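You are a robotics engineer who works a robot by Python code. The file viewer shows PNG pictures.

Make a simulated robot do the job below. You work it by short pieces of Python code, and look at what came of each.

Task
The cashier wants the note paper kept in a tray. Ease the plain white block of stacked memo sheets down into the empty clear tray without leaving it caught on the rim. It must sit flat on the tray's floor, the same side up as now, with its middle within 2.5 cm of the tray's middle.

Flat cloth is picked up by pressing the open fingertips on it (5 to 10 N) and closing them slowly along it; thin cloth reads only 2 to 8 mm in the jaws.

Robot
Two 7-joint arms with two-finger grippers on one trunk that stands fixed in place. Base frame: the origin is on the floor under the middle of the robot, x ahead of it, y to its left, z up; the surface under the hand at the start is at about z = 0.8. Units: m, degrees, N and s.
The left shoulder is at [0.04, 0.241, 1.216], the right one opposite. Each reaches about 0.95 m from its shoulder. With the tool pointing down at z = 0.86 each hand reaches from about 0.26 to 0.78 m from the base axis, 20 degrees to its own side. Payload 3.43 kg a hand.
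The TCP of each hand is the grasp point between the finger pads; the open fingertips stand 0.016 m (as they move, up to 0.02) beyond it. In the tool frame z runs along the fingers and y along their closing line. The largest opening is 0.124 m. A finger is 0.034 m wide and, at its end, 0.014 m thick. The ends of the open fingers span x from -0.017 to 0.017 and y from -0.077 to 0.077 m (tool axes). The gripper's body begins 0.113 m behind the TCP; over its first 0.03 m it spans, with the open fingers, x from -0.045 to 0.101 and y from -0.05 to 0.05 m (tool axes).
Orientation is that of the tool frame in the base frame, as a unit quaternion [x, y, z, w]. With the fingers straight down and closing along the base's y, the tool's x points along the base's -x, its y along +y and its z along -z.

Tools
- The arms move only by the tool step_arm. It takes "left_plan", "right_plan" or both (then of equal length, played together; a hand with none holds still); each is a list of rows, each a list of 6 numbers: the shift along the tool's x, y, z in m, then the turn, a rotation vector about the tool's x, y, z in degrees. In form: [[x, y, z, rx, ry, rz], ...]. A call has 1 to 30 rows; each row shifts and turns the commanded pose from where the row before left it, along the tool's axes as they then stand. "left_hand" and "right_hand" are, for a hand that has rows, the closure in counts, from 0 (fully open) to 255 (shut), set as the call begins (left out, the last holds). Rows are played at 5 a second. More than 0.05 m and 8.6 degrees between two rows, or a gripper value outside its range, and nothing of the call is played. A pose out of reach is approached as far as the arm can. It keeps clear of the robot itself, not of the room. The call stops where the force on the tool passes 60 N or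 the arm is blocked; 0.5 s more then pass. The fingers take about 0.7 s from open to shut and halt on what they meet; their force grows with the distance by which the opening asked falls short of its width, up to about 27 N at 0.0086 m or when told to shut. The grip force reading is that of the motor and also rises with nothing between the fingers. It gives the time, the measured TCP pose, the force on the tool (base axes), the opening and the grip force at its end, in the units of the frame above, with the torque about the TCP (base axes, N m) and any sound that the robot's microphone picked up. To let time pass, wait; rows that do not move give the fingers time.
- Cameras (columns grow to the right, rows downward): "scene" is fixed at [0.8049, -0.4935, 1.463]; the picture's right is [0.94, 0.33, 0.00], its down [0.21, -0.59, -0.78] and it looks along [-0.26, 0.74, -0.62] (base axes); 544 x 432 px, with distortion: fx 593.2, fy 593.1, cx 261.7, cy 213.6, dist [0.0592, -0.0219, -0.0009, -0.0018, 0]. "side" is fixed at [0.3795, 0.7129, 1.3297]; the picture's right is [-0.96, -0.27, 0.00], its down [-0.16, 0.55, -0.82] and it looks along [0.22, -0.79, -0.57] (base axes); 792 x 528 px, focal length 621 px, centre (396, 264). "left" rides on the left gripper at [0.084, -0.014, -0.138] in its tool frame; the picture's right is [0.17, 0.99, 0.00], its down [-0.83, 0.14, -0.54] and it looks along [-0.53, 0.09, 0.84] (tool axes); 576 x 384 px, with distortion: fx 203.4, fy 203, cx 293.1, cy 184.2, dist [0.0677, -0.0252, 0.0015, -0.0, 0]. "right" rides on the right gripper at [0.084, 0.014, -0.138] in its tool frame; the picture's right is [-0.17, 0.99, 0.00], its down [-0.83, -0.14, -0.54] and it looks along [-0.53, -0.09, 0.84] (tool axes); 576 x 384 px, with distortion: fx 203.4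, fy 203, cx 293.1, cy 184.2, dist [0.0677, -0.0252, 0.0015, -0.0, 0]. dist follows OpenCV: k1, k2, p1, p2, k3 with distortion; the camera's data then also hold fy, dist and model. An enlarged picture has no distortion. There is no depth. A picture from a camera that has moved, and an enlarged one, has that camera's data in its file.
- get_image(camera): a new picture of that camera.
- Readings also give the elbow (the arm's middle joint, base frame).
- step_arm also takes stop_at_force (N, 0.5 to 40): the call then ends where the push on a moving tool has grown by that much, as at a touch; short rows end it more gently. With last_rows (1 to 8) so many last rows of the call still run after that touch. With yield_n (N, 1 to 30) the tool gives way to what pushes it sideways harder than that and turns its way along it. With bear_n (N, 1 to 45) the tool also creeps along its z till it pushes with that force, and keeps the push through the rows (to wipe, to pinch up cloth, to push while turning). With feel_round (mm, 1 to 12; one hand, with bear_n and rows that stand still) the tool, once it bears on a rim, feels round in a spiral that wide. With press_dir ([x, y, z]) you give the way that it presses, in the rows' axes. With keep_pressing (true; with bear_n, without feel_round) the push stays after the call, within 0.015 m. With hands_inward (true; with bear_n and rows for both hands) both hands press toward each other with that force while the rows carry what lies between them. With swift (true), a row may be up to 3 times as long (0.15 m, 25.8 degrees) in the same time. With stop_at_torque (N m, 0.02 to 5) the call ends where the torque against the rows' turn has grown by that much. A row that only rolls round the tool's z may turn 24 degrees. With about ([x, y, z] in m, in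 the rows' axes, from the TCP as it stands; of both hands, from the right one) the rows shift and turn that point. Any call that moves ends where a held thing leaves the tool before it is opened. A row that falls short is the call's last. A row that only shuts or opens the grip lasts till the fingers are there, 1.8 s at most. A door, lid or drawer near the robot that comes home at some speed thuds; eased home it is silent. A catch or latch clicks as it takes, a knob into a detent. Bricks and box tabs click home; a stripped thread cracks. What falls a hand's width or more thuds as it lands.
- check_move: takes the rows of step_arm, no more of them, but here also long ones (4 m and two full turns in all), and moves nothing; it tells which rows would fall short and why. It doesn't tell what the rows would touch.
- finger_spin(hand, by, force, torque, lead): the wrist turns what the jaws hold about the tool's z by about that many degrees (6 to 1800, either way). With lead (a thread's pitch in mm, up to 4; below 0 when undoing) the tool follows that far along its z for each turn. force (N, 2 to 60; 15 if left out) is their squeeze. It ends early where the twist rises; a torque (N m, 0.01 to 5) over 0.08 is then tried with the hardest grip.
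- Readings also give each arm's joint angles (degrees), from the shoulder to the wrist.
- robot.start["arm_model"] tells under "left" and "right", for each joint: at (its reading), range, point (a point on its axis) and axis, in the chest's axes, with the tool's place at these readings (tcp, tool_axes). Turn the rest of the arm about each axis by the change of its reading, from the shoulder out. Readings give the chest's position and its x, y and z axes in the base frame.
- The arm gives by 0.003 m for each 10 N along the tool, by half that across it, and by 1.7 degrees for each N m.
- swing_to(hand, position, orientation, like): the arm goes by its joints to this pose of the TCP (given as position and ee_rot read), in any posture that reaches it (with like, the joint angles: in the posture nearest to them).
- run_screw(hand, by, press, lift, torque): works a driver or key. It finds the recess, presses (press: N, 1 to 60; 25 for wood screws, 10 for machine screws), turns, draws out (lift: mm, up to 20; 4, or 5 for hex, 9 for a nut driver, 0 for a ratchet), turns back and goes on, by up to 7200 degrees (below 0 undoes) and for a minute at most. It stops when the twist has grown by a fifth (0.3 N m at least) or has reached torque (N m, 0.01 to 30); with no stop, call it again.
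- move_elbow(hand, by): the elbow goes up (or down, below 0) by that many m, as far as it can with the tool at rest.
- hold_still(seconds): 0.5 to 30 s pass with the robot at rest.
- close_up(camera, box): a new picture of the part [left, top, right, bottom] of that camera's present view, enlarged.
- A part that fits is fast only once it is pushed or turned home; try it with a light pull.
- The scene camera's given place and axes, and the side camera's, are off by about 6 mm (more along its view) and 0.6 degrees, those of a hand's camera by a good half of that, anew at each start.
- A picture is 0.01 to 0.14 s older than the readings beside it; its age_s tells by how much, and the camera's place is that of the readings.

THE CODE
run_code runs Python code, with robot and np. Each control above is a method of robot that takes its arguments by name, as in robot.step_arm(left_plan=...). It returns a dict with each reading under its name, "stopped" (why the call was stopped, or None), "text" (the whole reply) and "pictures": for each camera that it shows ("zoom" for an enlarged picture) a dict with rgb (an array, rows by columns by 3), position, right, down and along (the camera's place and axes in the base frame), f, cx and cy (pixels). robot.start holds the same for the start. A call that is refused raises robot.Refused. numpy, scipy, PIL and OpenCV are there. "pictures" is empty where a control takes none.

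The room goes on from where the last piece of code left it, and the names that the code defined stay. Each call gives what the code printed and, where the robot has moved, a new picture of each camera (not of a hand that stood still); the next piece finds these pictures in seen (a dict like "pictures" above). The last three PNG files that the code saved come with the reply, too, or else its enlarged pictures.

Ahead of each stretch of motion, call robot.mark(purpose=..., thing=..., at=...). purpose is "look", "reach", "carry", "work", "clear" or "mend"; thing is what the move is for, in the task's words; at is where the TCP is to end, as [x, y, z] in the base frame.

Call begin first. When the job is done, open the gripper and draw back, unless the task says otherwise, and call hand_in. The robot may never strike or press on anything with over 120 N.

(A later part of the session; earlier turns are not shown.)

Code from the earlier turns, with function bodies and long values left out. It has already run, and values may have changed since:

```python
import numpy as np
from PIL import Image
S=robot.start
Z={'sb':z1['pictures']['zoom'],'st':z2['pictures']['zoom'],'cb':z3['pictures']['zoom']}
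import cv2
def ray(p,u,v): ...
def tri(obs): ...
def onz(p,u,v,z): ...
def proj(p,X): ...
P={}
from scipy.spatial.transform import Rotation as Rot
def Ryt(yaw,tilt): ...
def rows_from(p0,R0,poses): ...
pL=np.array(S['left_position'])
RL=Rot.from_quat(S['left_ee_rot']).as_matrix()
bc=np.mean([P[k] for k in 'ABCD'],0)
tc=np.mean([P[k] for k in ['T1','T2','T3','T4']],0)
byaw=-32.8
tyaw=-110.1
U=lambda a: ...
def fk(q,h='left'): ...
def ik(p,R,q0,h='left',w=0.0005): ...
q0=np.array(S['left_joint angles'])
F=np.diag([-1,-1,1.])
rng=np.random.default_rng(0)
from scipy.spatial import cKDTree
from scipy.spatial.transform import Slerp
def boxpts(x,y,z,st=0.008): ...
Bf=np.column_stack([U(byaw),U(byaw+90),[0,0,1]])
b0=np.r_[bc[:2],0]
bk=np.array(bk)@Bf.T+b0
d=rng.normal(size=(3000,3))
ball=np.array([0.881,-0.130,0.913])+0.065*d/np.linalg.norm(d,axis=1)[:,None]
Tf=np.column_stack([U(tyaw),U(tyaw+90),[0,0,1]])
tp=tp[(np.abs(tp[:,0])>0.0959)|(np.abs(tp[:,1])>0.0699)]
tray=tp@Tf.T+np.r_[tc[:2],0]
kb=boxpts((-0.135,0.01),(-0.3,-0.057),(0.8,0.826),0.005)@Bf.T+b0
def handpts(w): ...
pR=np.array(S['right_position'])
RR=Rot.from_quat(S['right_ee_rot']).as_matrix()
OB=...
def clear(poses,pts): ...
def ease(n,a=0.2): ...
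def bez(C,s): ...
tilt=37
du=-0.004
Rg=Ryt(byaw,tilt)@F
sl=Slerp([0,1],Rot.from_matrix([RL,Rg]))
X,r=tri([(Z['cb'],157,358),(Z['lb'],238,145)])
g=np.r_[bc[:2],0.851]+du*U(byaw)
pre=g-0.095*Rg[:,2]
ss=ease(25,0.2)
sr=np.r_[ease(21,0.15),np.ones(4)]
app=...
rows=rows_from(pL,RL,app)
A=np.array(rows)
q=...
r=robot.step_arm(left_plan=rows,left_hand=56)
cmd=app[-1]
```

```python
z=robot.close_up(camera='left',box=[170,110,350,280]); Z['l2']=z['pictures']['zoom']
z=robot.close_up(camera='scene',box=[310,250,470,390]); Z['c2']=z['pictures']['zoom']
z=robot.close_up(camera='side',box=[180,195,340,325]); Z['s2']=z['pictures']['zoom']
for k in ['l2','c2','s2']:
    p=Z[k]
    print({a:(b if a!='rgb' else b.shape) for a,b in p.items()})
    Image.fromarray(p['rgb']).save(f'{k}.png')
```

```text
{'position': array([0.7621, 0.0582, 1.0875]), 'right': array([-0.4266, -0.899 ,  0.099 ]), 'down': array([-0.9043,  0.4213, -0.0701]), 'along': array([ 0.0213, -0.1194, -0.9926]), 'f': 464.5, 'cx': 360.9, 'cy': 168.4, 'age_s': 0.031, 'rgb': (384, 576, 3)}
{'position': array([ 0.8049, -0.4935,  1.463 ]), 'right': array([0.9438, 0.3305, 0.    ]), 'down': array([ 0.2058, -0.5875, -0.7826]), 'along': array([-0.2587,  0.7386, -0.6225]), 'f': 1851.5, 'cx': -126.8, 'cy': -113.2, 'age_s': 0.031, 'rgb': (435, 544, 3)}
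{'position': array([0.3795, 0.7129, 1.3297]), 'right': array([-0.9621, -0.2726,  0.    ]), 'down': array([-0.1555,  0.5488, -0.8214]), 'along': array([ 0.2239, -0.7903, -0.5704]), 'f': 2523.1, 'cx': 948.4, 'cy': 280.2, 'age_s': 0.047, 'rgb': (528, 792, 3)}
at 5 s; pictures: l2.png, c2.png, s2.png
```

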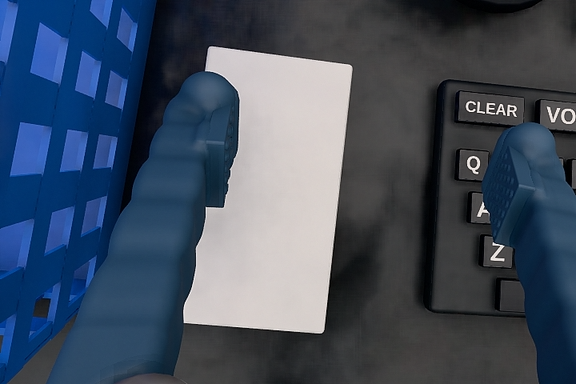

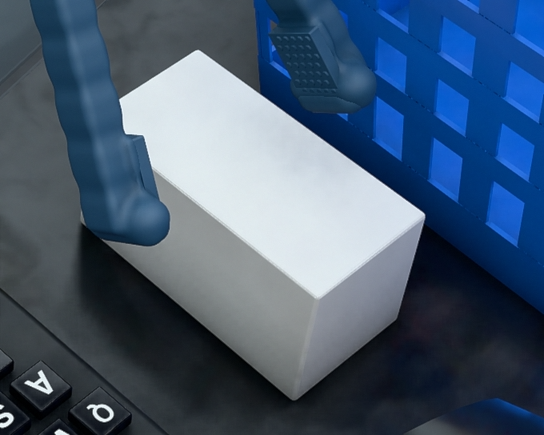

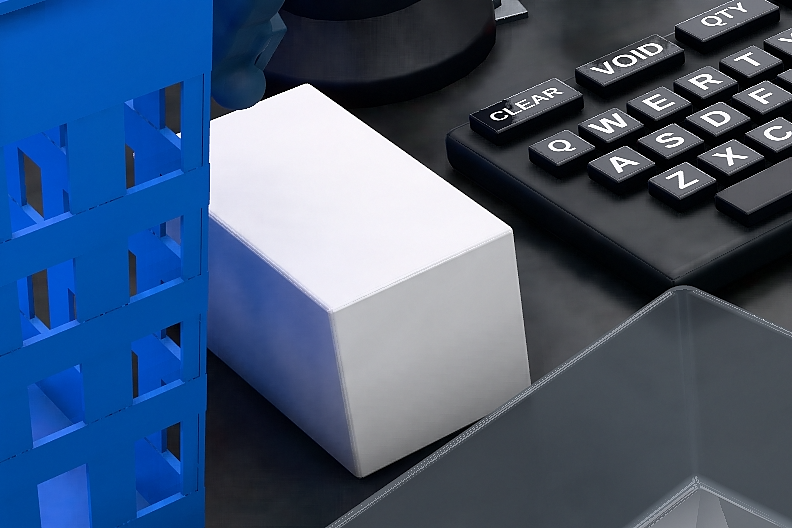

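```python
obs2={'A':[('s2',513,230),('l2',324,334)],
'B':[('s2',331,312),('c2',197,49)],
'C':[('c2',426,214),('l2',208,46)],
'D':[('s2',308,83),('c2',318,299),('l2',353,65)],
'Db':[('c2',295,401)],}
Q={}
for k,o in obs2.items():
    if len(o)>1:
        X,r_=tri([(Z[a],u,v) for a,u,v in o]);Q[k]=X;print(k,X,r_,Bf.T@(X-b0))
    for a,u,v in o: print('   ',a,onz(Z[a],u,v,0.868 if len(o)>1 else 0.8005))
for a,b in ['AB','BC','CD','DA']:
    d=Q[b]-Q[a];print(a,b,np.linalg.norm(d),np.degrees(np.arctan2(d[1],d[0])))
bc2=np.mean([Q[k] for k in 'ABCD'],0);print(bc2,Bf.T@(bc2-b0))
# basket from the hand camera
print([Bf.T@(onz(seen['left'],u,v,0.8005)-b0) for u,v in [(215,70),(196,160),(178,220)]])
```

```text
A [0.7064 0.0813 0.8668] [0.0021, 0.0021] [-0.1367  0.0014  0.8668]
    s2 [0.707  0.0844 0.868 ]
    l2 [0.7049 0.0801 0.868 ]
B [0.7406 0.1459 0.8702] [0.0007, 0.0007] [-0.143   0.0743  0.8702]
    s2 [0.7431 0.1431 0.868 ]
    c2 [0.7398 0.1479 0.868 ]
C [0.849  0.0728 0.8741] [0.0021, 0.0021] [-0.0122  0.0715  0.8741]
    c2 [0.8514 0.0801 0.868 ]
    l2 [0.8493 0.0725 0.868 ]
D [0.8149 0.0165 0.87  ] [0.0022, 0.0011, 0.0029] [-0.0104  0.0057  0.87  ]
    s2 [0.8175 0.0161 0.868 ]
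    c2 [0.8152 0.0197 0.868 ]
    l2 [0.8137 0.0138 0.868 ]
    c2 [0.8155 0.0198 0.8005]
A B 0.07320094624212999 62.08283202113009
B C 0.1308171133268892 -33.99514869440464
C D 0.06594694414095724 -121.21841810611772
D A 0.1264372000030986 149.16629820438732
[0.7777 0.0791 0.8703] [-0.0756  0.0382  0.8703]
[array([0.0901, 0.1153, 0.8005]), array([-0.0388,  0.1212,  0.8005]), array([-0.1204,  0.13  ,  0.8005])]
at 5 s; pictures: none, as the robot has not moved
```

```python
z=robot.close_up(camera='left',box=[0,0,240,200]); Z['l3']=z['pictures']['zoom']
z=robot.close_up(camera='scene',box=[230,40,450,240]); Z['c3']=z['pictures']['zoom']
z=robot.close_up(camera='side',box=[170,20,400,220]); Z['s3']=z['pictures']['zoom']
pm=np.array(r['left_position']);Rm=Rot.from_quat(r['left_ee_rot']).as_matrix()
def draw(p,name):
    im=np.ascontiguousarray(p['rgb']).copy()
    for back in [0.113,0.143,0.17,0.2,0.245]:
        c=[proj(p,pm+Rm@np.array([0.05*np.cos(a),0.05*np.sin(a),-back])) for a in np.linspace(0,2*np.pi,40)]
        cv2.polylines(im,[np.array(c).astype(np.int32)],True,(255,255,0),1)
        cv2.circle(im,tuple(int(x) for x in proj(p,pm+Rm@np.array([0,0.0,-back]))),2,(0,255,0),-1)
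    Image.fromarray(im).save(name)
Image.fromarray(Z['l3']['rgb']).save('l3.png');draw(Z['c3'],'c3.png');draw(Z['s3'],'s3.png')
```

```text
at 5 s; pictures: l3.png, c3.png, s3.png
```

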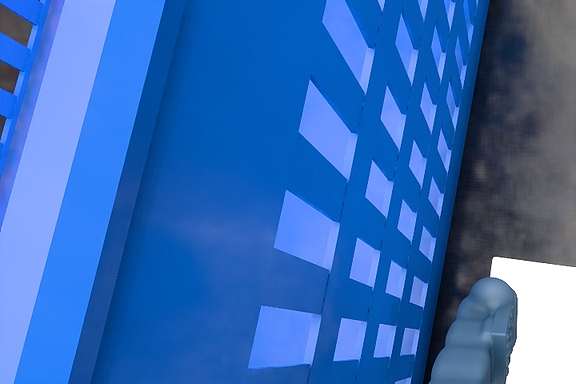

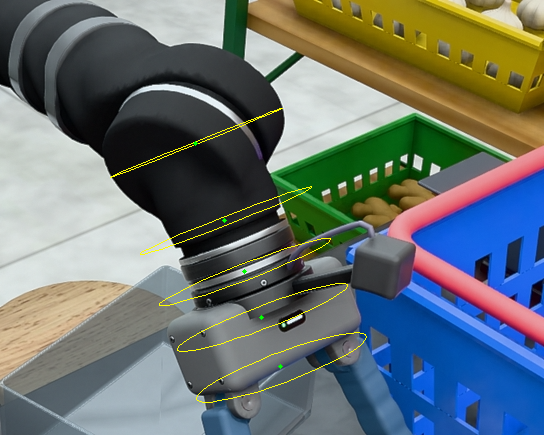

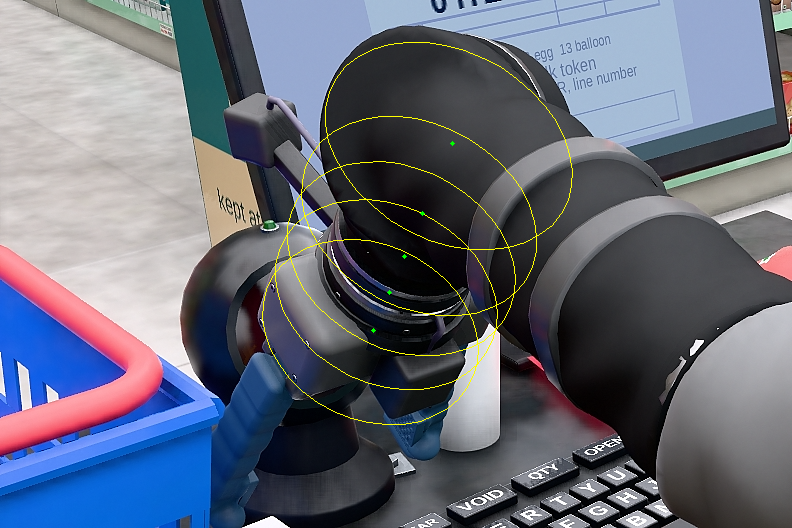

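```python
for (u,v) in [(165,0),(68,384)]:
    print([ (Bf.T@(onz(Z['l3'],u,v,zz)-b0)).round(4) for zz in (1.022,1.03)])
for (u,v) in [(186,0),(92,384)]:
    print([ (Bf.T@(onz(Z['l3'],u,v,zz)-b0)).round(4) for zz in (1.012,1.02)])
print('foot',[ (Bf.T@(onz(Z['l3'],u,v,0.8005)-b0)).round(4) for u,v in [(490,0),(422,384)]])
def handpts(w):
    o=w/2;L=[]
    for zz in np.arange(-0.113,0.021,0.006):
        yo=np.interp(zz,[-0.113,-0.09,0.0,0.02],[0.051,0.055,o+0.016,o+0.015])
        for s in (1,-1):
            for x in (-.017,0,.017):
                xx=x if zz<0.01 else x*0.8
                L+=[[xx,s*yo,zz],[xx,s*(yo-0.015),zz]]
    a=np.linspace(0,2*np.pi,30)
    cyl=np.vstack([np.c_[0.036*np.cos(a),0.036*np.sin(a),-b+0*a] for b in np.arange(0.155,0.22,0.006)])
    dd=rng.normal(size=(1500,3));sp=np.array([0,0,-0.255])+0.062*dd/np.linalg.norm(dd,axis=1)[:,None]
    return np.vstack([np.array(L),boxpts((-.045,.03),(-.05,.05),(-.16,-.113)),boxpts((.03,.11),(-.035,.01),(-.165,-.125)),cyl,sp])
byaw2=-31.4;bc2=np.array([0.7775,0.0778,0.868]);tilt=40;du=-0.002
g=np.r_[bc2[:2],0.847]+du*U(byaw2);Rg=Ryt(byaw2,tilt)@F
p0,R0=cmd
sl=Slerp([0,1],Rot.from_matrix([R0,Rg]))
ss=ease(11,0.25)
C=[p0,g-0.062*Rg[:,2]+[0,0,0.022]+0.0*U(byaw2),g-0.05*Rg[:,2]+[0,0,0.012],g]
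dn=[(bez(C,s),sl(min(1,s*1.6)).as_matrix()) for s in ss]
B2=np.column_stack([U(byaw2),U(byaw2+90),[0,0,1]])
OB['block']=cKDTree(boxpts((-.0647,.0647),(-.0345,.0345),(0.8,0.868),0.003)@B2.T+np.r_[bc2[:2],0])
H=handpts(0.097)
for p,R in dn: print(B2.T@(p-np.r_[bc2[:2],0]),{k:v[0] for k,v in clear([(p,R)],H).items()})
rows=rows_from(p0,R0,dn)
print(robot.check_move(left_plan=rows)['text'])
```

```text
[array([-0.0231,  0.0892,  1.022 ]), array([-0.0297,  0.0798,  1.03  ])]
[array([-0.0878,  0.0893,  1.022 ]), array([-0.0865,  0.0799,  1.03  ])]
[array([-0.0139,  0.0974,  1.012 ]), array([-0.0206,  0.0884,  1.02  ])]
[array([-0.0889,  0.0974,  1.012 ]), array([-0.0877,  0.0884,  1.02  ])]
foot [array([0.2154, 0.1233, 0.8005]), array([-0.0939,  0.1248,  0.8005])]
[ 0.0095 -0.0349  0.9262] {'basket': 0.041, 'ball': 0.103, 'tray': 0.118, 'kb': 0.077, 'rh': 0.179, 'block': 0.035}
[-0.0001 -0.0283  0.9239] {'basket': 0.036, 'ball': 0.114, 'tray': 0.112, 'kb': 0.075, 'rh': 0.184, 'block': 0.033}
[-0.0125 -0.0193  0.9195] {'basket': 0.028, 'ball': 0.127, 'tray': 0.103, 'kb': 0.071, 'rh': 0.19, 'block': 0.028}
[-0.0216 -0.0118  0.9135] {'basket': 0.022, 'ball': 0.137, 'tray': 0.094, 'kb': 0.067, 'rh': 0.196, 'block': 0.022}
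[-0.0263 -0.0066  0.9062] {'basket': 0.019, 'ball': 0.143, 'tray': 0.084, 'kb': 0.061, 'rh': 0.201, 'block': 0.017}
[-0.027  -0.0032  0.8972] {'basket': 0.017, 'ball': 0.145, 'tray': 0.074, 'kb': 0.055, 'rh': 0.203, 'block': 0.012}
[-0.0241 -0.0012  0.8863] {'basket': 0.016, 'ball': 0.144, 'tray': 0.064, 'kb': 0.047, 'rh': 0.205, 'block': 0.013}
[-0.0179 -0.0003  0.8734] {'basket': 0.015, 'ball': 0.141, 'tray': 0.053, 'kb': 0.038, 'rh': 0.206, 'block': 0.014}
[-0.0099 -0.      0.8596] {'basket': 0.015, 'ball': 0.137, 'tray': 0.045, 'kb': 0.032, 'rh': 0.207, 'block': 0.012}
[-0.0041 -0.      0.8503] {'basket': 0.019, 'ball': 0.135, 'tray': 0.043, 'kb': 0.03, 'rh': 0.207, 'block': 0.011}
[-0.002 -0.     0.847] {'basket': 0.021, 'ball': 0.134, 'tray': 0.042, 'kb': 0.03, 'rh': 0.207, 'block': 0.011}
every row is in reach
at 5 s; pictures: scene, side
```

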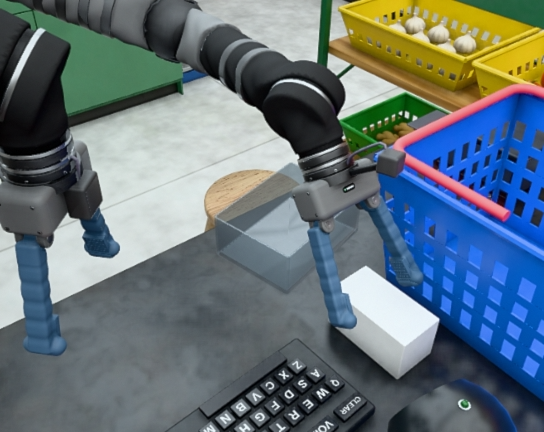

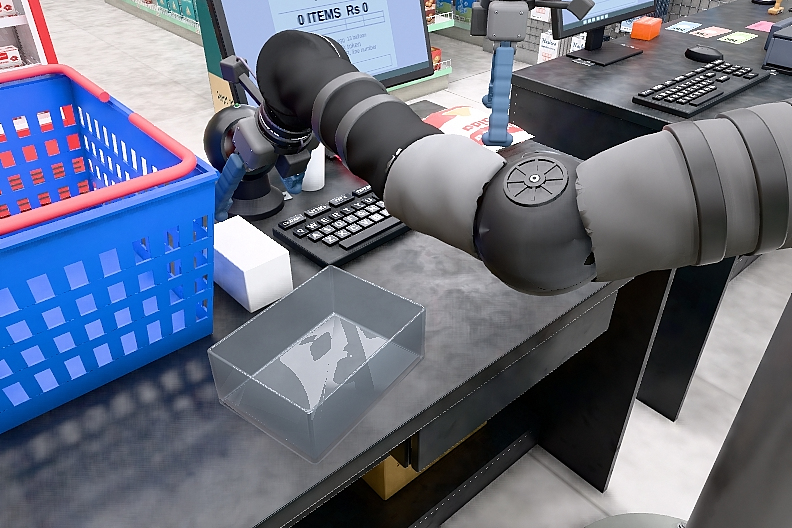

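```python
z=robot.close_up(camera='side',box=[120,110,250,200]); Z['s4']=z['pictures']['zoom']
z=robot.close_up(camera='scene',box=[440,190,544,290]); Z['c4']=z['pictures']['zoom']
z=robot.close_up(camera='left',box=[0,0,576,384]); 
for k in ['s4','c4']: Image.fromarray(Z[k]['rgb']).save(f'{k}.png')
Image.fromarray(seen['left']['rgb'] if 'left' in seen else z['pictures']['zoom']['rgb']).resize((1152,768)).save('lfull.png')
for nm,(u,v) in {'lav_in':(57,0),'lav_out':(113,0),'lav_out2':(18,384),'blue_out':(165,0),'dark_out':(186,0)}.items():
    o,d=ray(Z['l3'],u,v);d=Bf.T@d;print(nm,Bf.T@(o-b0),d[1]/-d[2],Bf.T@(onz(Z['l3'],u,v,1.0315)-b0))
```

```text
lav_in [-0.0774  0.0122  1.0875] 1.4105783269111891 [-0.0341  0.0912  1.0315]
lav_out [-0.0774  0.0122  1.0875] 1.2907206295290836 [-0.0325  0.0845  1.0315]
lav_out2 [-0.0774  0.0122  1.0875] 1.2785395667204353 [-0.087   0.0838  1.0315]
blue_out [-0.0774  0.0122  1.0875] 1.1763779732264315 [-0.0309  0.0781  1.0315]
dark_out [-0.0774  0.0122  1.0875] 1.1293422734361291 [-0.0303  0.0754  1.0315]
at 5 s; pictures: s4.png, c4.png, lfull.png
```

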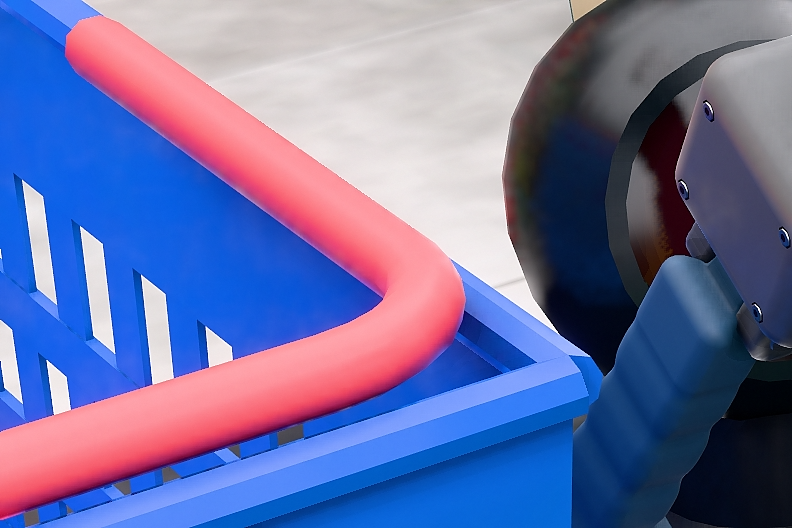

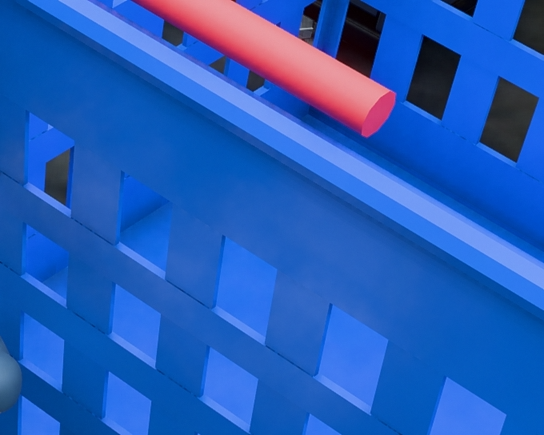

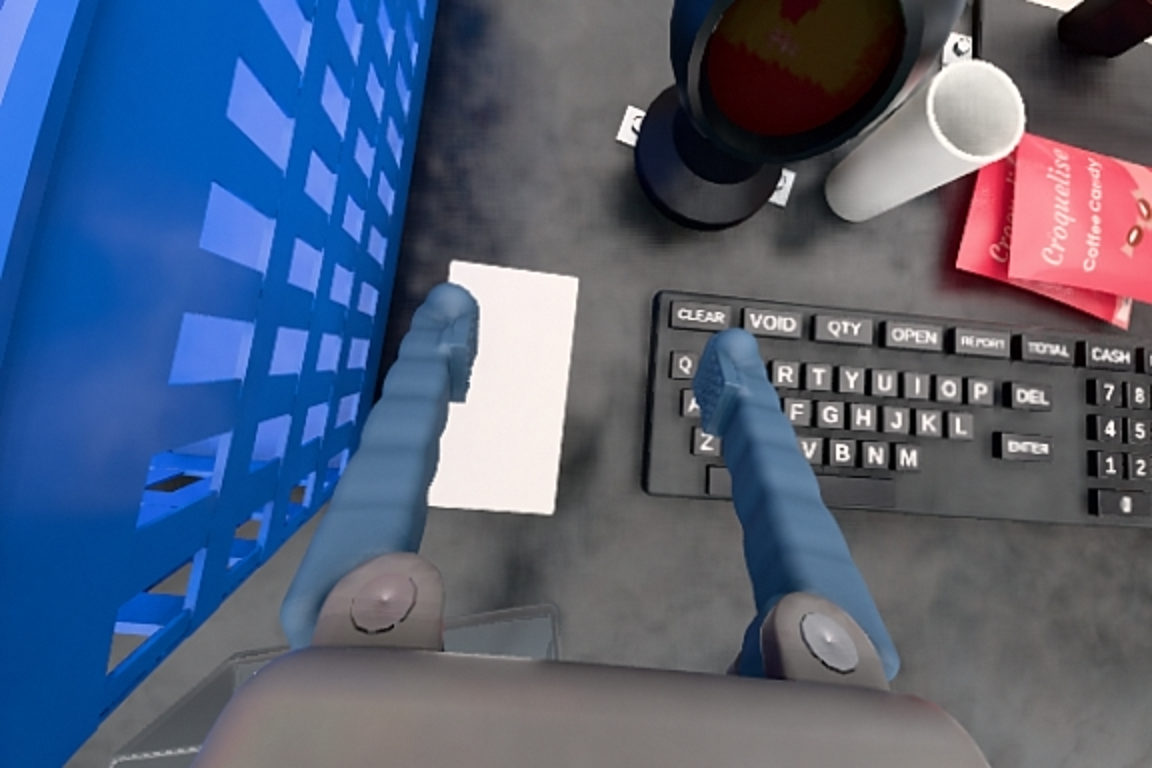

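```python
def line(p,u,v):
    o,d=ray(p,u,v);o=Bf.T@(o-b0);d=Bf.T@d
    return lambda z:(round(float(o[1]+d[1]*(z-o[2])/d[2]),4),round(float(o[0]+d[0]*(z-o[2])/d[2]),3))
L={'side_sil1':line(Z['s4'],452,260),'side_sil2':line(Z['s4'],590,358),'side_out':line(Z['s4'],603,377),'side_out2':line(Z['s4'],598,400),
'sc_lav_in':line(Z['c4'],544,262),'sc_lav_out':line(Z['c4'],544,290),'sc_blue_out':line(Z['c4'],544,312),
'h_lav_in':line(Z['l3'],57,0),'h_lav_out':line(Z['l3'],113,0),'h_blue_out':line(Z['l3'],165,0),'h_dark':line(Z['l3'],186,0)}
for k,f in L.items(): print(k,[f(z) for z in (1.005,1.015,1.025,1.035)])
print({a:(b if a!='rgb' else b.shape) for a,b in Z['l3'].items()})
```

```text
side_sil1 [(0.0757, -0.062), (0.0843, -0.083), (0.0929, -0.104), (0.1015, -0.126)]
side_sil2 [(0.0762, -0.123), (0.0848, -0.142), (0.0934, -0.161), (0.102, -0.181)]
side_out [(0.0783, -0.132), (0.0869, -0.151), (0.0954, -0.17), (0.1039, -0.189)]
side_out2 [(0.0839, -0.14), (0.0923, -0.159), (0.1006, -0.178), (0.109, -0.197)]
sc_lav_in [(0.1388, 0.055), (0.1264, 0.059), (0.1141, 0.064), (0.1017, 0.068)]
sc_lav_out [(0.129, 0.061), (0.1168, 0.065), (0.1047, 0.07), (0.0925, 0.074)]
sc_blue_out [(0.1214, 0.066), (0.1094, 0.07), (0.0974, 0.074), (0.0854, 0.078)]
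h_lav_in [(0.1286, -0.014), (0.1144, -0.021), (0.1003, -0.029), (0.0862, -0.037)]
h_lav_out [(0.1187, -0.011), (0.1058, -0.019), (0.0929, -0.027), (0.0799, -0.035)]
h_blue_out [(0.1092, -0.009), (0.0975, -0.017), (0.0857, -0.026), (0.0739, -0.034)]
h_dark [(0.1054, -0.008), (0.0941, -0.016), (0.0828, -0.025), (0.0715, -0.033)]
{'position': array([0.7621, 0.0582, 1.0875]), 'right': array([-0.4266, -0.899 ,  0.099 ]), 'down': array([-0.9043,  0.4213, -0.0701]), 'along': array([ 0.0213, -0.1194, -0.9926]), 'f': 373.7, 'cx': 615.5, 'cy': 355.1, 'age_s': 0.031, 'rgb': (384, 576, 3)}
at 5 s; pictures: none, as the robot has not moved
```

```python
bk=[]
for z in np.arange(0.8,1.034,0.004):
    s=min(1,(z-0.8)/0.21);u0=-0.141-0.028*s-(0.011 if z>1.008 else 0);v0=0.123-0.022*s-(0.011 if z>1.008 else 0)
    for t in np.arange(0,0.45,0.004): bk+= [[u0+t,v0,z],[u0,v0+t*0.7,z]]
for t in np.arange(0,0.3,0.004): bk+=[[-0.165+t,0.098,1.048],[-0.165,0.098+t,1.048]]
OB['basket']=cKDTree(np.array(bk)@Bf.T+b0)
bc2=np.array([0.7772,0.0768,0.868])
OB['block']=cKDTree(boxpts((-.0647,.0647),(-.0345,.0345),(0.8,0.868),0.003)@B2.T+np.r_[bc2[:2],0])
tilt=42
V2=U(byaw2+90)
g=np.r_[bc2[:2],0.846]-0.002*U(byaw2)-0.001*V2;Rg=Ryt(byaw2,tilt)@F
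sl=Slerp([0,1],Rot.from_matrix([R0,Rg]))
ss=ease(12,0.25)
C=[p0,g-0.016*U(byaw2)+[0,0,0.072]-0.004*V2,g-0.022*U(byaw2)+[0,0,0.045]-0.002*V2,g]
lean=lambda s:6.0*np.sin(np.pi*s**1.25)
dn=[(bez(C,s),Rot.from_rotvec(U(byaw2)*np.radians(lean(s))).as_matrix()@sl(min(1,s*1.5)).as_matrix()) for s in ss]
for p,R in dn: print(B2.T@(p-np.r_[bc2[:2],0]),{k:v[0] for k,v in clear([(p,R)],H).items()})
rows=rows_from(p0,R0,dn);print(np.array(rows))
print(robot.check_move(left_plan=rows)['text'])
```

```text
[ 0.011  -0.0346  0.9264] {'basket': 0.033, 'ball': 0.101, 'tray': 0.119, 'kb': 0.077, 'rh': 0.179, 'block': 0.035}
[ 0.0063 -0.0298  0.9246] {'basket': 0.03, 'ball': 0.107, 'tray': 0.115, 'kb': 0.074, 'rh': 0.18, 'block': 0.034}
[-0.0006 -0.023   0.9209] {'basket': 0.026, 'ball': 0.114, 'tray': 0.107, 'kb': 0.07, 'rh': 0.18, 'block': 0.031}
[-0.0071 -0.0164  0.9153] {'basket': 0.023, 'ball': 0.122, 'tray': 0.097, 'kb': 0.064, 'rh': 0.18, 'block': 0.027}
[-0.0117 -0.0114  0.9083] {'basket': 0.022, 'ball': 0.128, 'tray': 0.086, 'kb': 0.057, 'rh': 0.179, 'block': 0.022}
[-0.0144 -0.0077  0.9   ] {'basket': 0.019, 'ball': 0.132, 'tray': 0.075, 'kb': 0.051, 'rh': 0.179, 'block': 0.016}
[-0.0152 -0.0051  0.8903] {'basket': 0.018, 'ball': 0.135, 'tray': 0.063, 'kb': 0.044, 'rh': 0.181, 'block': 0.012}
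[-0.0139 -0.0033  0.8793] {'basket': 0.017, 'ball': 0.136, 'tray': 0.053, 'kb': 0.037, 'rh': 0.185, 'block': 0.012}
[-0.0107 -0.0021  0.867 ] {'basket': 0.017, 'ball': 0.136, 'tray': 0.045, 'kb': 0.032, 'rh': 0.191, 'block': 0.011}
[-0.0064 -0.0015  0.8557] {'basket': 0.017, 'ball': 0.135, 'tray': 0.04, 'kb': 0.029, 'rh': 0.198, 'block': 0.01}
[-0.0032 -0.0011  0.8485] {'basket': 0.017, 'ball': 0.134, 'tray': 0.038, 'kb': 0.028, 'rh': 0.203, 'block': 0.009}
[-0.002 -0.001  0.846] {'basket': 0.017, 'ball': 0.133, 'tray': 0.038, 'kb': 0.028, 'rh': 0.205, 'block': 0.009}
[[-0.0017 -0.0017 -0.0006  0.1275  0.1358  0.0476]
 [-0.0049 -0.0047 -0.0015  0.5494  0.403   0.2726]
 [-0.0079 -0.0067 -0.0013  1.1047  0.6695  0.6136]
 [-0.0088 -0.0063  0.0005  1.3835  0.8075  0.8082]
 [-0.0082 -0.0045  0.0027  1.2129  0.8164  0.6974]
 [-0.0076 -0.0029  0.0049  0.8208  0.8261  0.3908]
 [-0.007  -0.0016  0.007   0.2526  0.8327 -0.089 ]
 [-0.0065 -0.0006  0.0091 -0.4831  0.4174 -0.5882]
 [-0.0059 -0.      0.0114 -1.2039  0.     -1.084 ]
 [-0.0044  0.      0.0113 -1.3966  0.     -1.2575]
 [-0.0024 -0.0001  0.0075 -0.9439  0.     -0.8499]
 [-0.0008 -0.0001  0.0026 -0.3232 -0.     -0.291 ]]
every row is in reach
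at 5 s; pictures: scene, side
```

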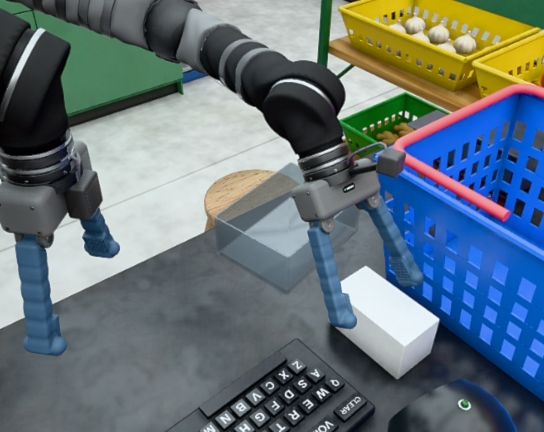

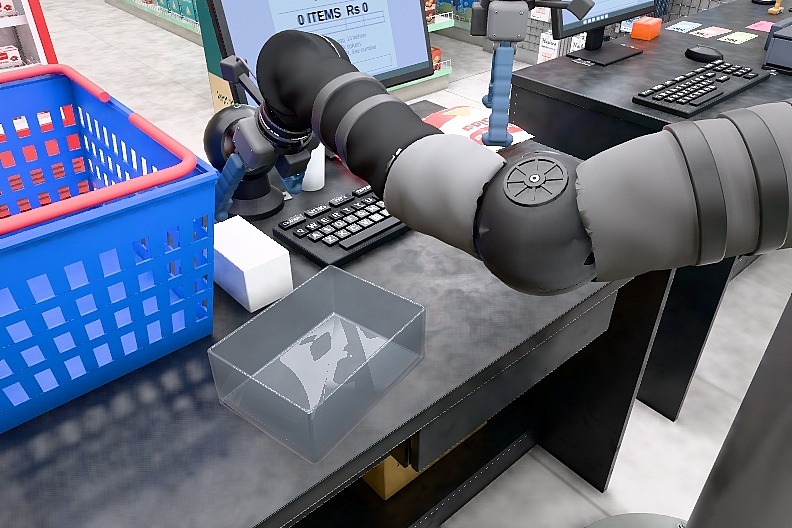

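```python
robot.mark(purpose='reach',thing='white block of memo sheets',at=[float(x) for x in g])
r=robot.step_arm(left_plan=rows,stop_at_force=8)
print(r['text'])
cmd=dn[-1]
def err(r,cmd): print(np.array(r['left_position'])-cmd[0],Rot.from_matrix(cmd[1].T@Rot.from_quat(r['left_ee_rot']).as_matrix()).as_rotvec(degrees=True))
err(r,cmd)
```

```text
clock: 10.4
left_position: [0.777, 0.0746, 0.8446]
left_ee_rot: [0.899, -0.254, 0.345, 0.096]
left_contact_force: [-0.1, -0.3, 0.3]
left_moment: [0.01, -0.02, -0.04]
left_gripper_width: 0.0969
left_grasp_force: 0.2
left_joint angles: [60.2, 19.8, -64.8, 62.5, -140.6, 54.7, -7.1]
left_elbow: [0.3543, 0.3368, 1.0528]
right_position: [0.473, -0.1361, 1.0016]
right_ee_rot: [-0.081, 0.997, 0.0, 0.0]
right_contact_force: [0.4, -0.4, 0.3]
right_moment: [0.01, -0.02, 0.0]
right_gripper_width: 0.124
right_grasp_force: 0.1
right_joint angles: [93.5, 38.5, -89.2, 111.4, 130.1, -112.0, 100.3]
right_elbow: [0.3459, -0.4472, 1.2373]
left joints allow a turn about the tool's z of: [190.0, -200.0]
chest position: [0.001, -0.0004, 1.2155]
chest axes: [[1.0, 0.0, 0.0], [0.0, 1.0, 0.0], [0.0, 0.0, 1.0]]
[ 0.002  -0.0024 -0.0014] [ 0.0489 -0.0531  0.1726]
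at 10 s; pictures: scene, left, side
```

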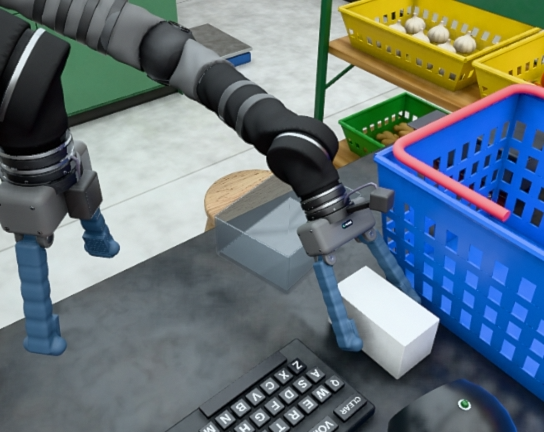

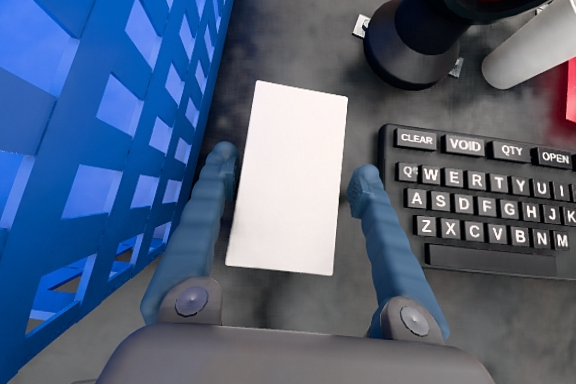

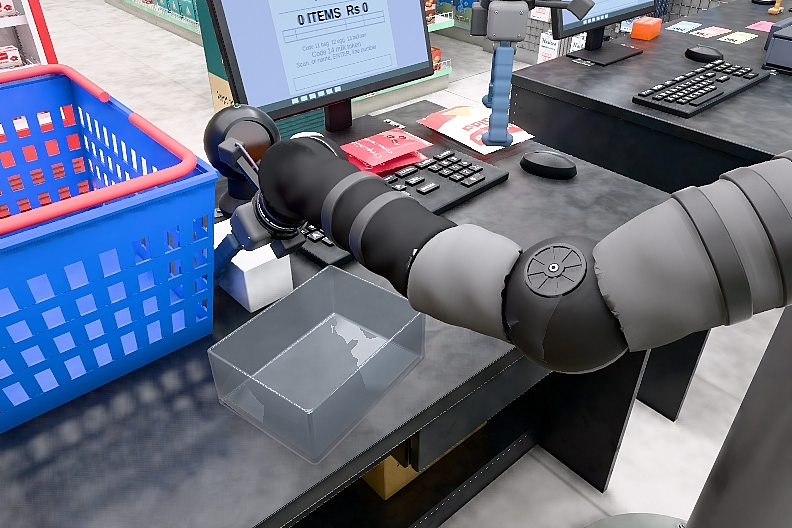

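```python
def blockfit(p,z=0.868):
    im=p['rgb'];m=((im.min(2)>190)).astype(np.uint8)
    n,lab,st,ce=cv2.connectedComponentsWithStats(m)
    k=lab[180,288];c=cv2.findContours((lab==k).astype(np.uint8),cv2.RETR_EXTERNAL,cv2.CHAIN_APPROX_NONE)[0][0][:,0]
    W=np.array([onz(p,u,v,z)[:2] for u,v in c]);return cv2.minAreaRect((W*1000).astype(np.float32))
print(blockfit(seen['left']))
robot.mark(purpose='reach',thing='white block of memo sheets',at=[float(x) for x in g])
r=robot.step_arm(left_plan=[[0,0,0,0,0,0]],left_hand=255)
print(r['text']);err(r,cmd)
print(blockfit(r['pictures']['left']))
```

```text
((779.2744140625, 77.64324188232422), (67.57784271240234, 125.86624145507812), 58.72926712036133)
clock: 11.7
left_position: [0.7769, 0.0747, 0.8446]
left_ee_rot: [0.899, -0.254, 0.345, 0.096]
left_contact_force: [0.5, 1.1, -0.6]
left_mean force: [0.08, 0.06, 0.18]
left_moment: [-0.15, -0.13, 0.01]
left_gripper_width: 0.0701
left_grasp_force: 26.6
left_joint angles: [60.2, 19.8, -64.8, 62.6, -140.6, 54.8, -7.0]
left_elbow: [0.3543, 0.3368, 1.0528]
right_position: [0.473, -0.1362, 1.0015]
right_ee_rot: [-0.081, 0.997, 0.0, 0.0]
right_contact_force: [0.1, -0.2, 0.4]
right_mean force: [0.12, -0.09, 0.24]
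right_moment: [0.02, -0.04, -0.02]
right_gripper_width: 0.124
right_grasp_force: 0.0
right_joint angles: [93.5, 38.5, -89.2, 111.4, 130.1, -112.0, 100.3]
right_elbow: [0.3446, -0.4462, 1.233]
left joints allow a turn about the tool's z of: [190.0, -200.0]
chest position: [0.001, -0.0004, 1.2155]
chest axes: [[1.0, 0.0, 0.0], [0.0, 1.0, 0.0], [0.0, 0.0, 1.0]]
[ 0.0019 -0.0023 -0.0014] [ 0.0489 -0.0531  0.1726]
Traceback (most recent call last):
  File "code20", line 11, in <module>
    print(blockfit(r['pictures']['left']))
                   ~~~~~~~~~~~~~^^^^^^^^
KeyError: 'left'
at 12 s; pictures: scene, left, side
```

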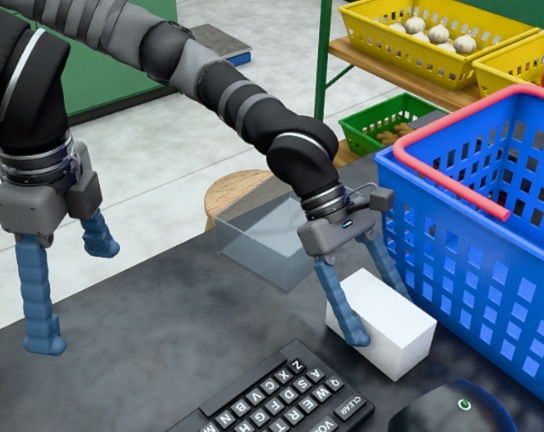

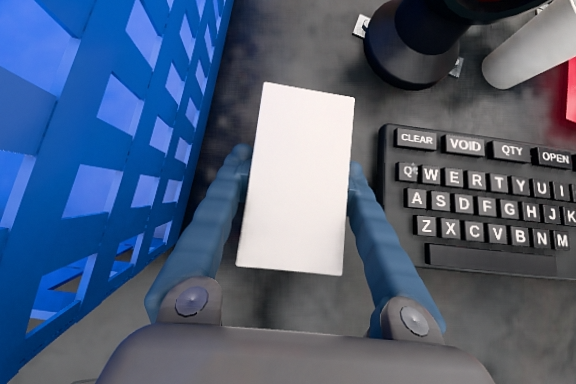

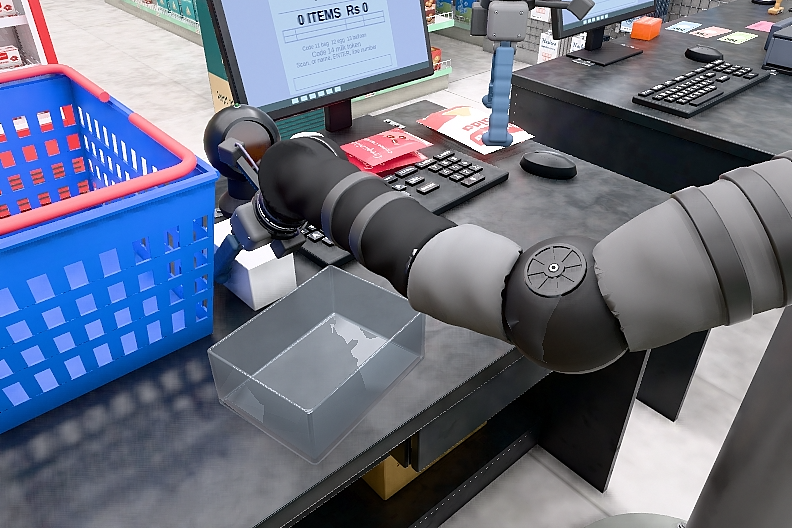

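```python
bf=blockfit(seen['left']);print(bf)
p0=np.array(r['left_position']);R0=Rot.from_quat(r['left_ee_rot']).as_matrix()
bw=np.r_[np.array(bf[0])/1000,0.834]
print('block mid rel TCP',B2.T@(bw-p0))
blk=(boxpts((-.0647,.0647),(-.0345,.0345),(-.0335,.0335),0.005)@B2.T+bw-p0)@R0
HB=np.vstack([handpts(0.07),blk])
OB.pop('block',None)
dyaw=tyaw-byaw2
Rz=lambda a:Rot.from_euler('z',a,degrees=True).as_matrix()
off=Rz(dyaw)@(bw-p0)
above=np.r_[tc[:2]-off[:2],0.952]
C=[p0,p0+[0,0,0.085]-0.055*V2,p0+[0,0,0.155]-0.05*V2-0.06*U(byaw2),np.array([0.60,0.08,0.985]),np.array([0.592,0.215,0.985]),above]
sd=np.linspace(0,1,400);PP=np.array([bez(C,s) for s in sd]);al=np.r_[0,np.cumsum(np.linalg.norm(np.diff(PP,axis=0),axis=1))];print(al[-1])
ss=ease(26,0.25)
sm=lambda x:(lambda t:t*t*(3-2*t))(np.clip(x,0,1))
car=[(bez(C,np.interp(s*al[-1],al,sd)),Rz(dyaw*sm((s-0.25)/0.75))@R0) for s in ss]
q=np.array(r['left_joint angles'])
for p,R in car:
    q,e=ik(p,R,q)
    print(p,{k:v[0] for k,v in clear([(p,R)],HB).items()},q.round(0))
rows=rows_from(p0,R0,car);A=np.array(rows)
print(np.linalg.norm(A[:,:3],axis=1).max(),np.linalg.norm(A[:,3:],axis=1).max())
print(robot.check_move(left_plan=rows)['text'])
print(clear([(above-[0,0,d],car[-1][1]) for d in np.linspace(0,0.104,10)],np.vstack([handpts(0.085),blk])))
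```

```text
((776.4056396484375, 72.76611328125), (67.58570098876953, 125.69114685058594), 59.247074127197266)
block mid rel TCP [ 0.0006 -0.0019 -0.0106]
0.361572717600267
[0.7765 0.074  0.8458] {'basket': 0.022, 'ball': 0.096, 'tray': 0.04, 'kb': 0.04, 'rh': 0.203} [  60.   20.  -65.   63. -141.   55.   -7.]
[0.7752 0.0721 0.8494] {'basket': 0.023, 'ball': 0.094, 'tray': 0.042, 'kb': 0.038, 'rh': 0.201} [  60.   20.  -65.   63. -141.   55.   -6.]
[0.7731 0.0692 0.8555] {'basket': 0.02, 'ball': 0.091, 'tray': 0.046, 'kb': 0.035, 'rh': 0.197} [  61.   20.  -65.   65. -142.   56.   -6.]
[0.7697 0.0654 0.8641] {'basket': 0.021, 'ball': 0.087, 'tray': 0.051, 'kb': 0.033, 'rh': 0.192} [  61.   21.  -65.   66. -143.   58.   -4.]
[0.765  0.0614 0.8753] {'basket': 0.026, 'ball': 0.085, 'tray': 0.058, 'kb': 0.035, 'rh': 0.186} [  62.   21.  -66.   69. -144.   59.   -3.]
[0.7583 0.0576 0.8889] {'basket': 0.032, 'ball': 0.085, 'tray': 0.068, 'kb': 0.035, 'rh': 0.179} [  63.   22.  -66.   72. -145.   62.   -1.]
[0.7492 0.055  0.9048] {'basket': 0.039, 'ball': 0.088, 'tray': 0.069, 'kb': 0.041, 'rh': 0.172} [  63.   23.  -66.   76. -146.   64.    0.]
[0.7385 0.0544 0.9199] {'basket': 0.042, 'ball': 0.094, 'tray': 0.06, 'kb': 0.052, 'rh': 0.166} [  64.   25.  -67.   79. -147.   66.    2.]
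[0.7265 0.0559 0.9339] {'basket': 0.045, 'ball': 0.104, 'tray': 0.05, 'kb': 0.065, 'rh': 0.164} [  65.   27.  -67.   83. -147.   68.    2.]
[0.7132 0.0595 0.9462] {'basket': 0.046, 'ball': 0.117, 'tray': 0.041, 'kb': 0.076, 'rh': 0.17} [  65.   29.  -66.   87. -144.   69.   -0.]
[0.6991 0.0652 0.9567] {'basket': 0.045, 'ball': 0.134, 'tray': 0.037, 'kb': 0.087, 'rh': 0.179} [  66.   32.  -66.   89. -140.   69.   -5.]
[0.6847 0.073  0.9651] {'basket': 0.044, 'ball': 0.152, 'tray': 0.039, 'kb': 0.095, 'rh': 0.181} [  66.   34.  -65.   91. -133.   69.  -13.]
[0.6703 0.0827 0.9716] {'basket': 0.043, 'ball': 0.168, 'tray': 0.045, 'kb': 0.101, 'rh': 0.183} [  66.   37.  -64.   92. -126.   69.  -23.]
[0.6565 0.0942 0.9761] {'basket': 0.042, 'ball': 0.182, 'tray': 0.05, 'kb': 0.106, 'rh': 0.182} [  66.   39.  -63.   91. -118.   71.  -35.]
[0.6437 0.1073 0.9789] {'basket': 0.043, 'ball': 0.199, 'tray': 0.053, 'kb': 0.11, 'rh': 0.179} [  66.   41.  -62.   89. -111.   74.  -48.]
[0.6322 0.1217 0.9802] {'basket': 0.044, 'ball': 0.217, 'tray': 0.054, 'kb': 0.115, 'rh': 0.172} [  67.   42.  -62.   86. -105.   79.  -62.]
[0.6222 0.1372 0.9803] {'basket': 0.047, 'ball': 0.237, 'tray': 0.054, 'kb': 0.12, 'rh': 0.169} [  68.   42.  -63.   83. -101.   84.  -75.]
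[0.6138 0.1537 0.9792] {'basket': 0.05, 'ball': 0.257, 'tray': 0.053, 'kb': 0.127, 'rh': 0.174} [ 69.  42. -65.  78. -98.  90. -88.]
[0.6072 0.1708 0.977 ] {'basket': 0.056, 'ball': 0.276, 'tray': 0.051, 'kb': 0.136, 'rh': 0.186} [  71.   42.  -67.   74.  -96.   97. -100.]
[0.6024 0.1884 0.9736] {'basket': 0.062, 'ball': 0.295, 'tray': 0.048, 'kb': 0.146, 'rh': 0.202} [  73.   42.  -69.   70.  -96.  102. -110.]
[0.6    0.2033 0.9697] {'basket': 0.067, 'ball': 0.31, 'tray': 0.044, 'kb': 0.155, 'rh': 0.217} [  74.   41.  -71.   66.  -96.  106. -118.]
[0.5992 0.2153 0.9653] {'basket': 0.072, 'ball': 0.32, 'tray': 0.041, 'kb': 0.161, 'rh': 0.23} [  75.   41.  -73.   64.  -96.  109. -123.]
[0.5996 0.2241 0.9607] {'basket': 0.076, 'ball': 0.327, 'tray': 0.041, 'kb': 0.165, 'rh': 0.24} [  75.   41.  -74.   62.  -96.  110. -126.]
[0.6005 0.2297 0.9564] {'basket': 0.079, 'ball': 0.331, 'tray': 0.041, 'kb': 0.167, 'rh': 0.246} [  75.   41.  -74.   60.  -97.  111. -128.]
[0.6013 0.2324 0.9532] {'basket': 0.08, 'ball': 0.332, 'tray': 0.041, 'kb': 0.167, 'rh': 0.249} [  75.   41.  -75.   59.  -97.  111. -129.]
[0.6017 0.2331 0.952 ] {'basket': 0.08, 'ball': 0.332, 'tray': 0.041, 'kb': 0.167, 'rh': 0.25} [  75.   41.  -75.   59.  -97.  111. -129.]
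0.018495073305239876 8.042900867370681
every row is in reach
{'basket': (0.076, 0), 'ball': (0.332, 0), 'tray': (0.01, 5), 'kb': (0.145, 9), 'rh': (0.25, 0)}
at 12 s; pictures: scene, side
```

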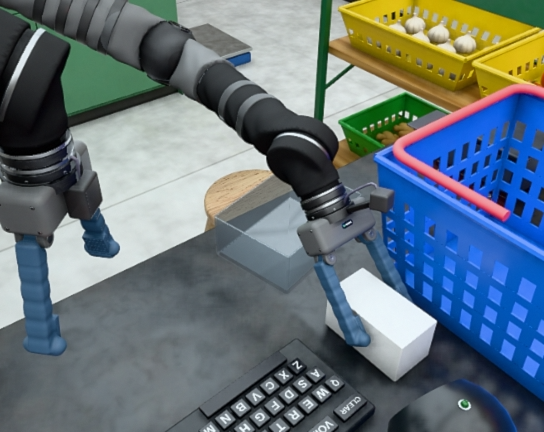

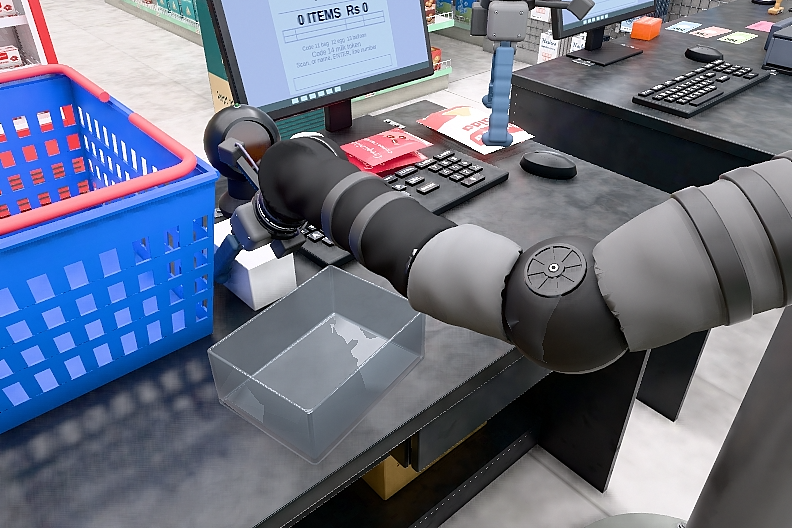

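```python
robot.mark(purpose='carry',thing='white block of memo sheets',at=[float(x) for x in above])
r=robot.step_arm(left_plan=rows)
print(r['text']);cmd=car[-1];err(r,cmd)
```

```text
clock: 17.3
left_position: [0.6016, 0.2336, 0.9517]
left_ee_rot: [-0.533, 0.766, -0.206, -0.295]
left_contact_force: [0.4, -0.2, -3.4]
left_moment: [0.01, 0.0, 0.01]
left_gripper_width: 0.0701
left_grasp_force: 27.0
left_joint angles: [75.8, 40.5, -76.2, 58.7, -95.2, 110.5, -129.5]
left_elbow: [0.3313, 0.4555, 1.147]
right_position: [0.4731, -0.1361, 1.0014]
right_ee_rot: [-0.081, 0.997, 0.0, 0.0]
right_contact_force: [0.2, 0.3, 0.1]
right_moment: [0.0, -0.01, 0.01]
right_gripper_width: 0.124
right_grasp_force: 0.0
right_joint angles: [93.5, 38.5, -89.2, 111.4, 130.1, -111.9, 100.3]
right_elbow: [0.3446, -0.4462, 1.233]
left joints allow a turn about the tool's z of: [40.0, -300.0]
chest position: [0.0011, -0.0004, 1.2155]
chest axes: [[1.0, 0.0, -0.0001], [0.0, 1.0, 0.0], [0.0001, 0.0, 1.0]]
[-0.0001  0.0005 -0.0003] [-0.1437  0.2233  0.0286]
at 17 s; pictures: scene, left, side
```

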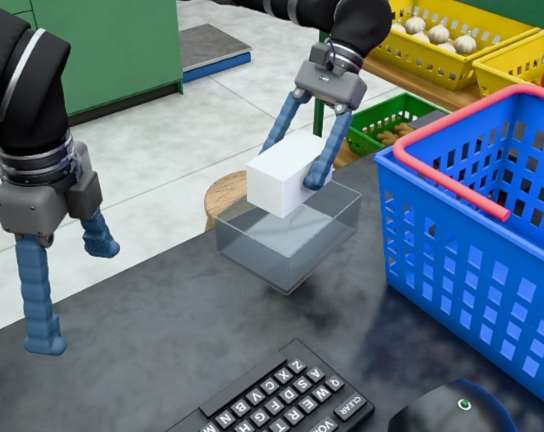

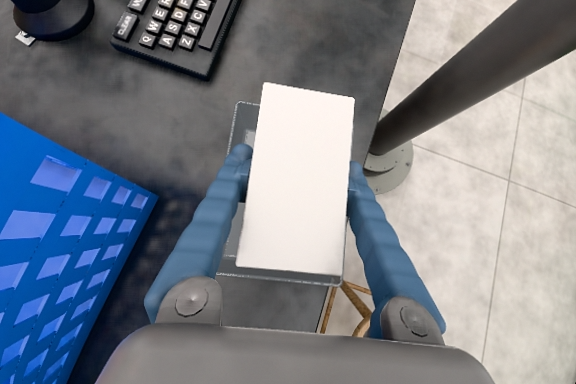

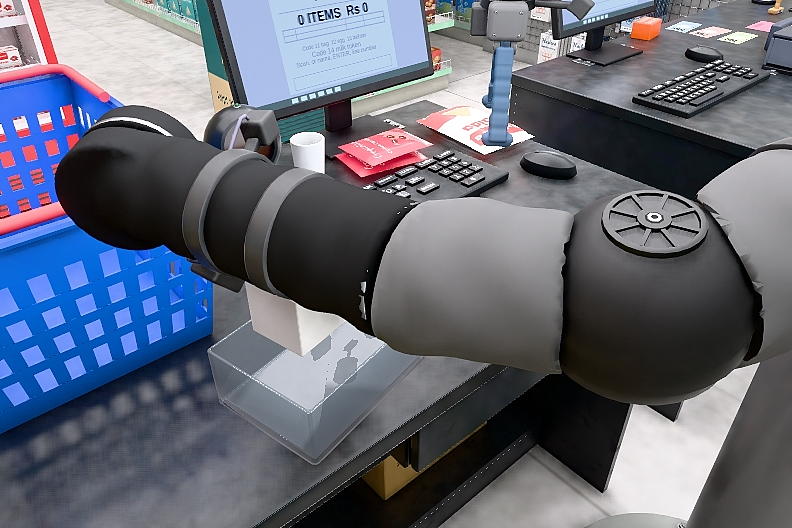

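```python
z=robot.close_up(camera='left',box=[190,70,390,300]); Z['l5']=z['pictures']['zoom']
z=robot.close_up(camera='scene',box=[200,120,380,300]); Z['c5']=z['pictures']['zoom']
for k in ['l5','c5']:
    im=np.ascontiguousarray(Z[k]['rgb']).copy()
    for t in ['T1','T2','T3','T4']:
        uv=proj(Z[k],P[t]);print(k,t,uv);cv2.circle(im,tuple(int(round(x)) for x in uv),2,(255,0,0),-1)
    Image.fromarray(im).resize((im.shape[1]*2,im.shape[0]*2),Image.LANCZOS).save(f'{k}.png')
print(blockfit(seen['left'],0.868+0.9517-0.8446))
```

```text
l5 T1 [194.9121  50.8991]
l5 T2 [395.9451  85.741 ]
l5 T3 [375.2096 371.7977]
l5 T4 [140.1584 348.4763]
c5 T1 [271.3531 332.3406]
c5 T2 [ 91.8048 232.6339]
c5 T3 [275.7945 101.3074]
c5 T4 [446.8804 177.7328]
((596.7884521484375, 232.43807983398438), (125.77214813232422, 68.11761474609375), 70.20848083496094)
at 17 s; pictures: l5.png, c5.png
```

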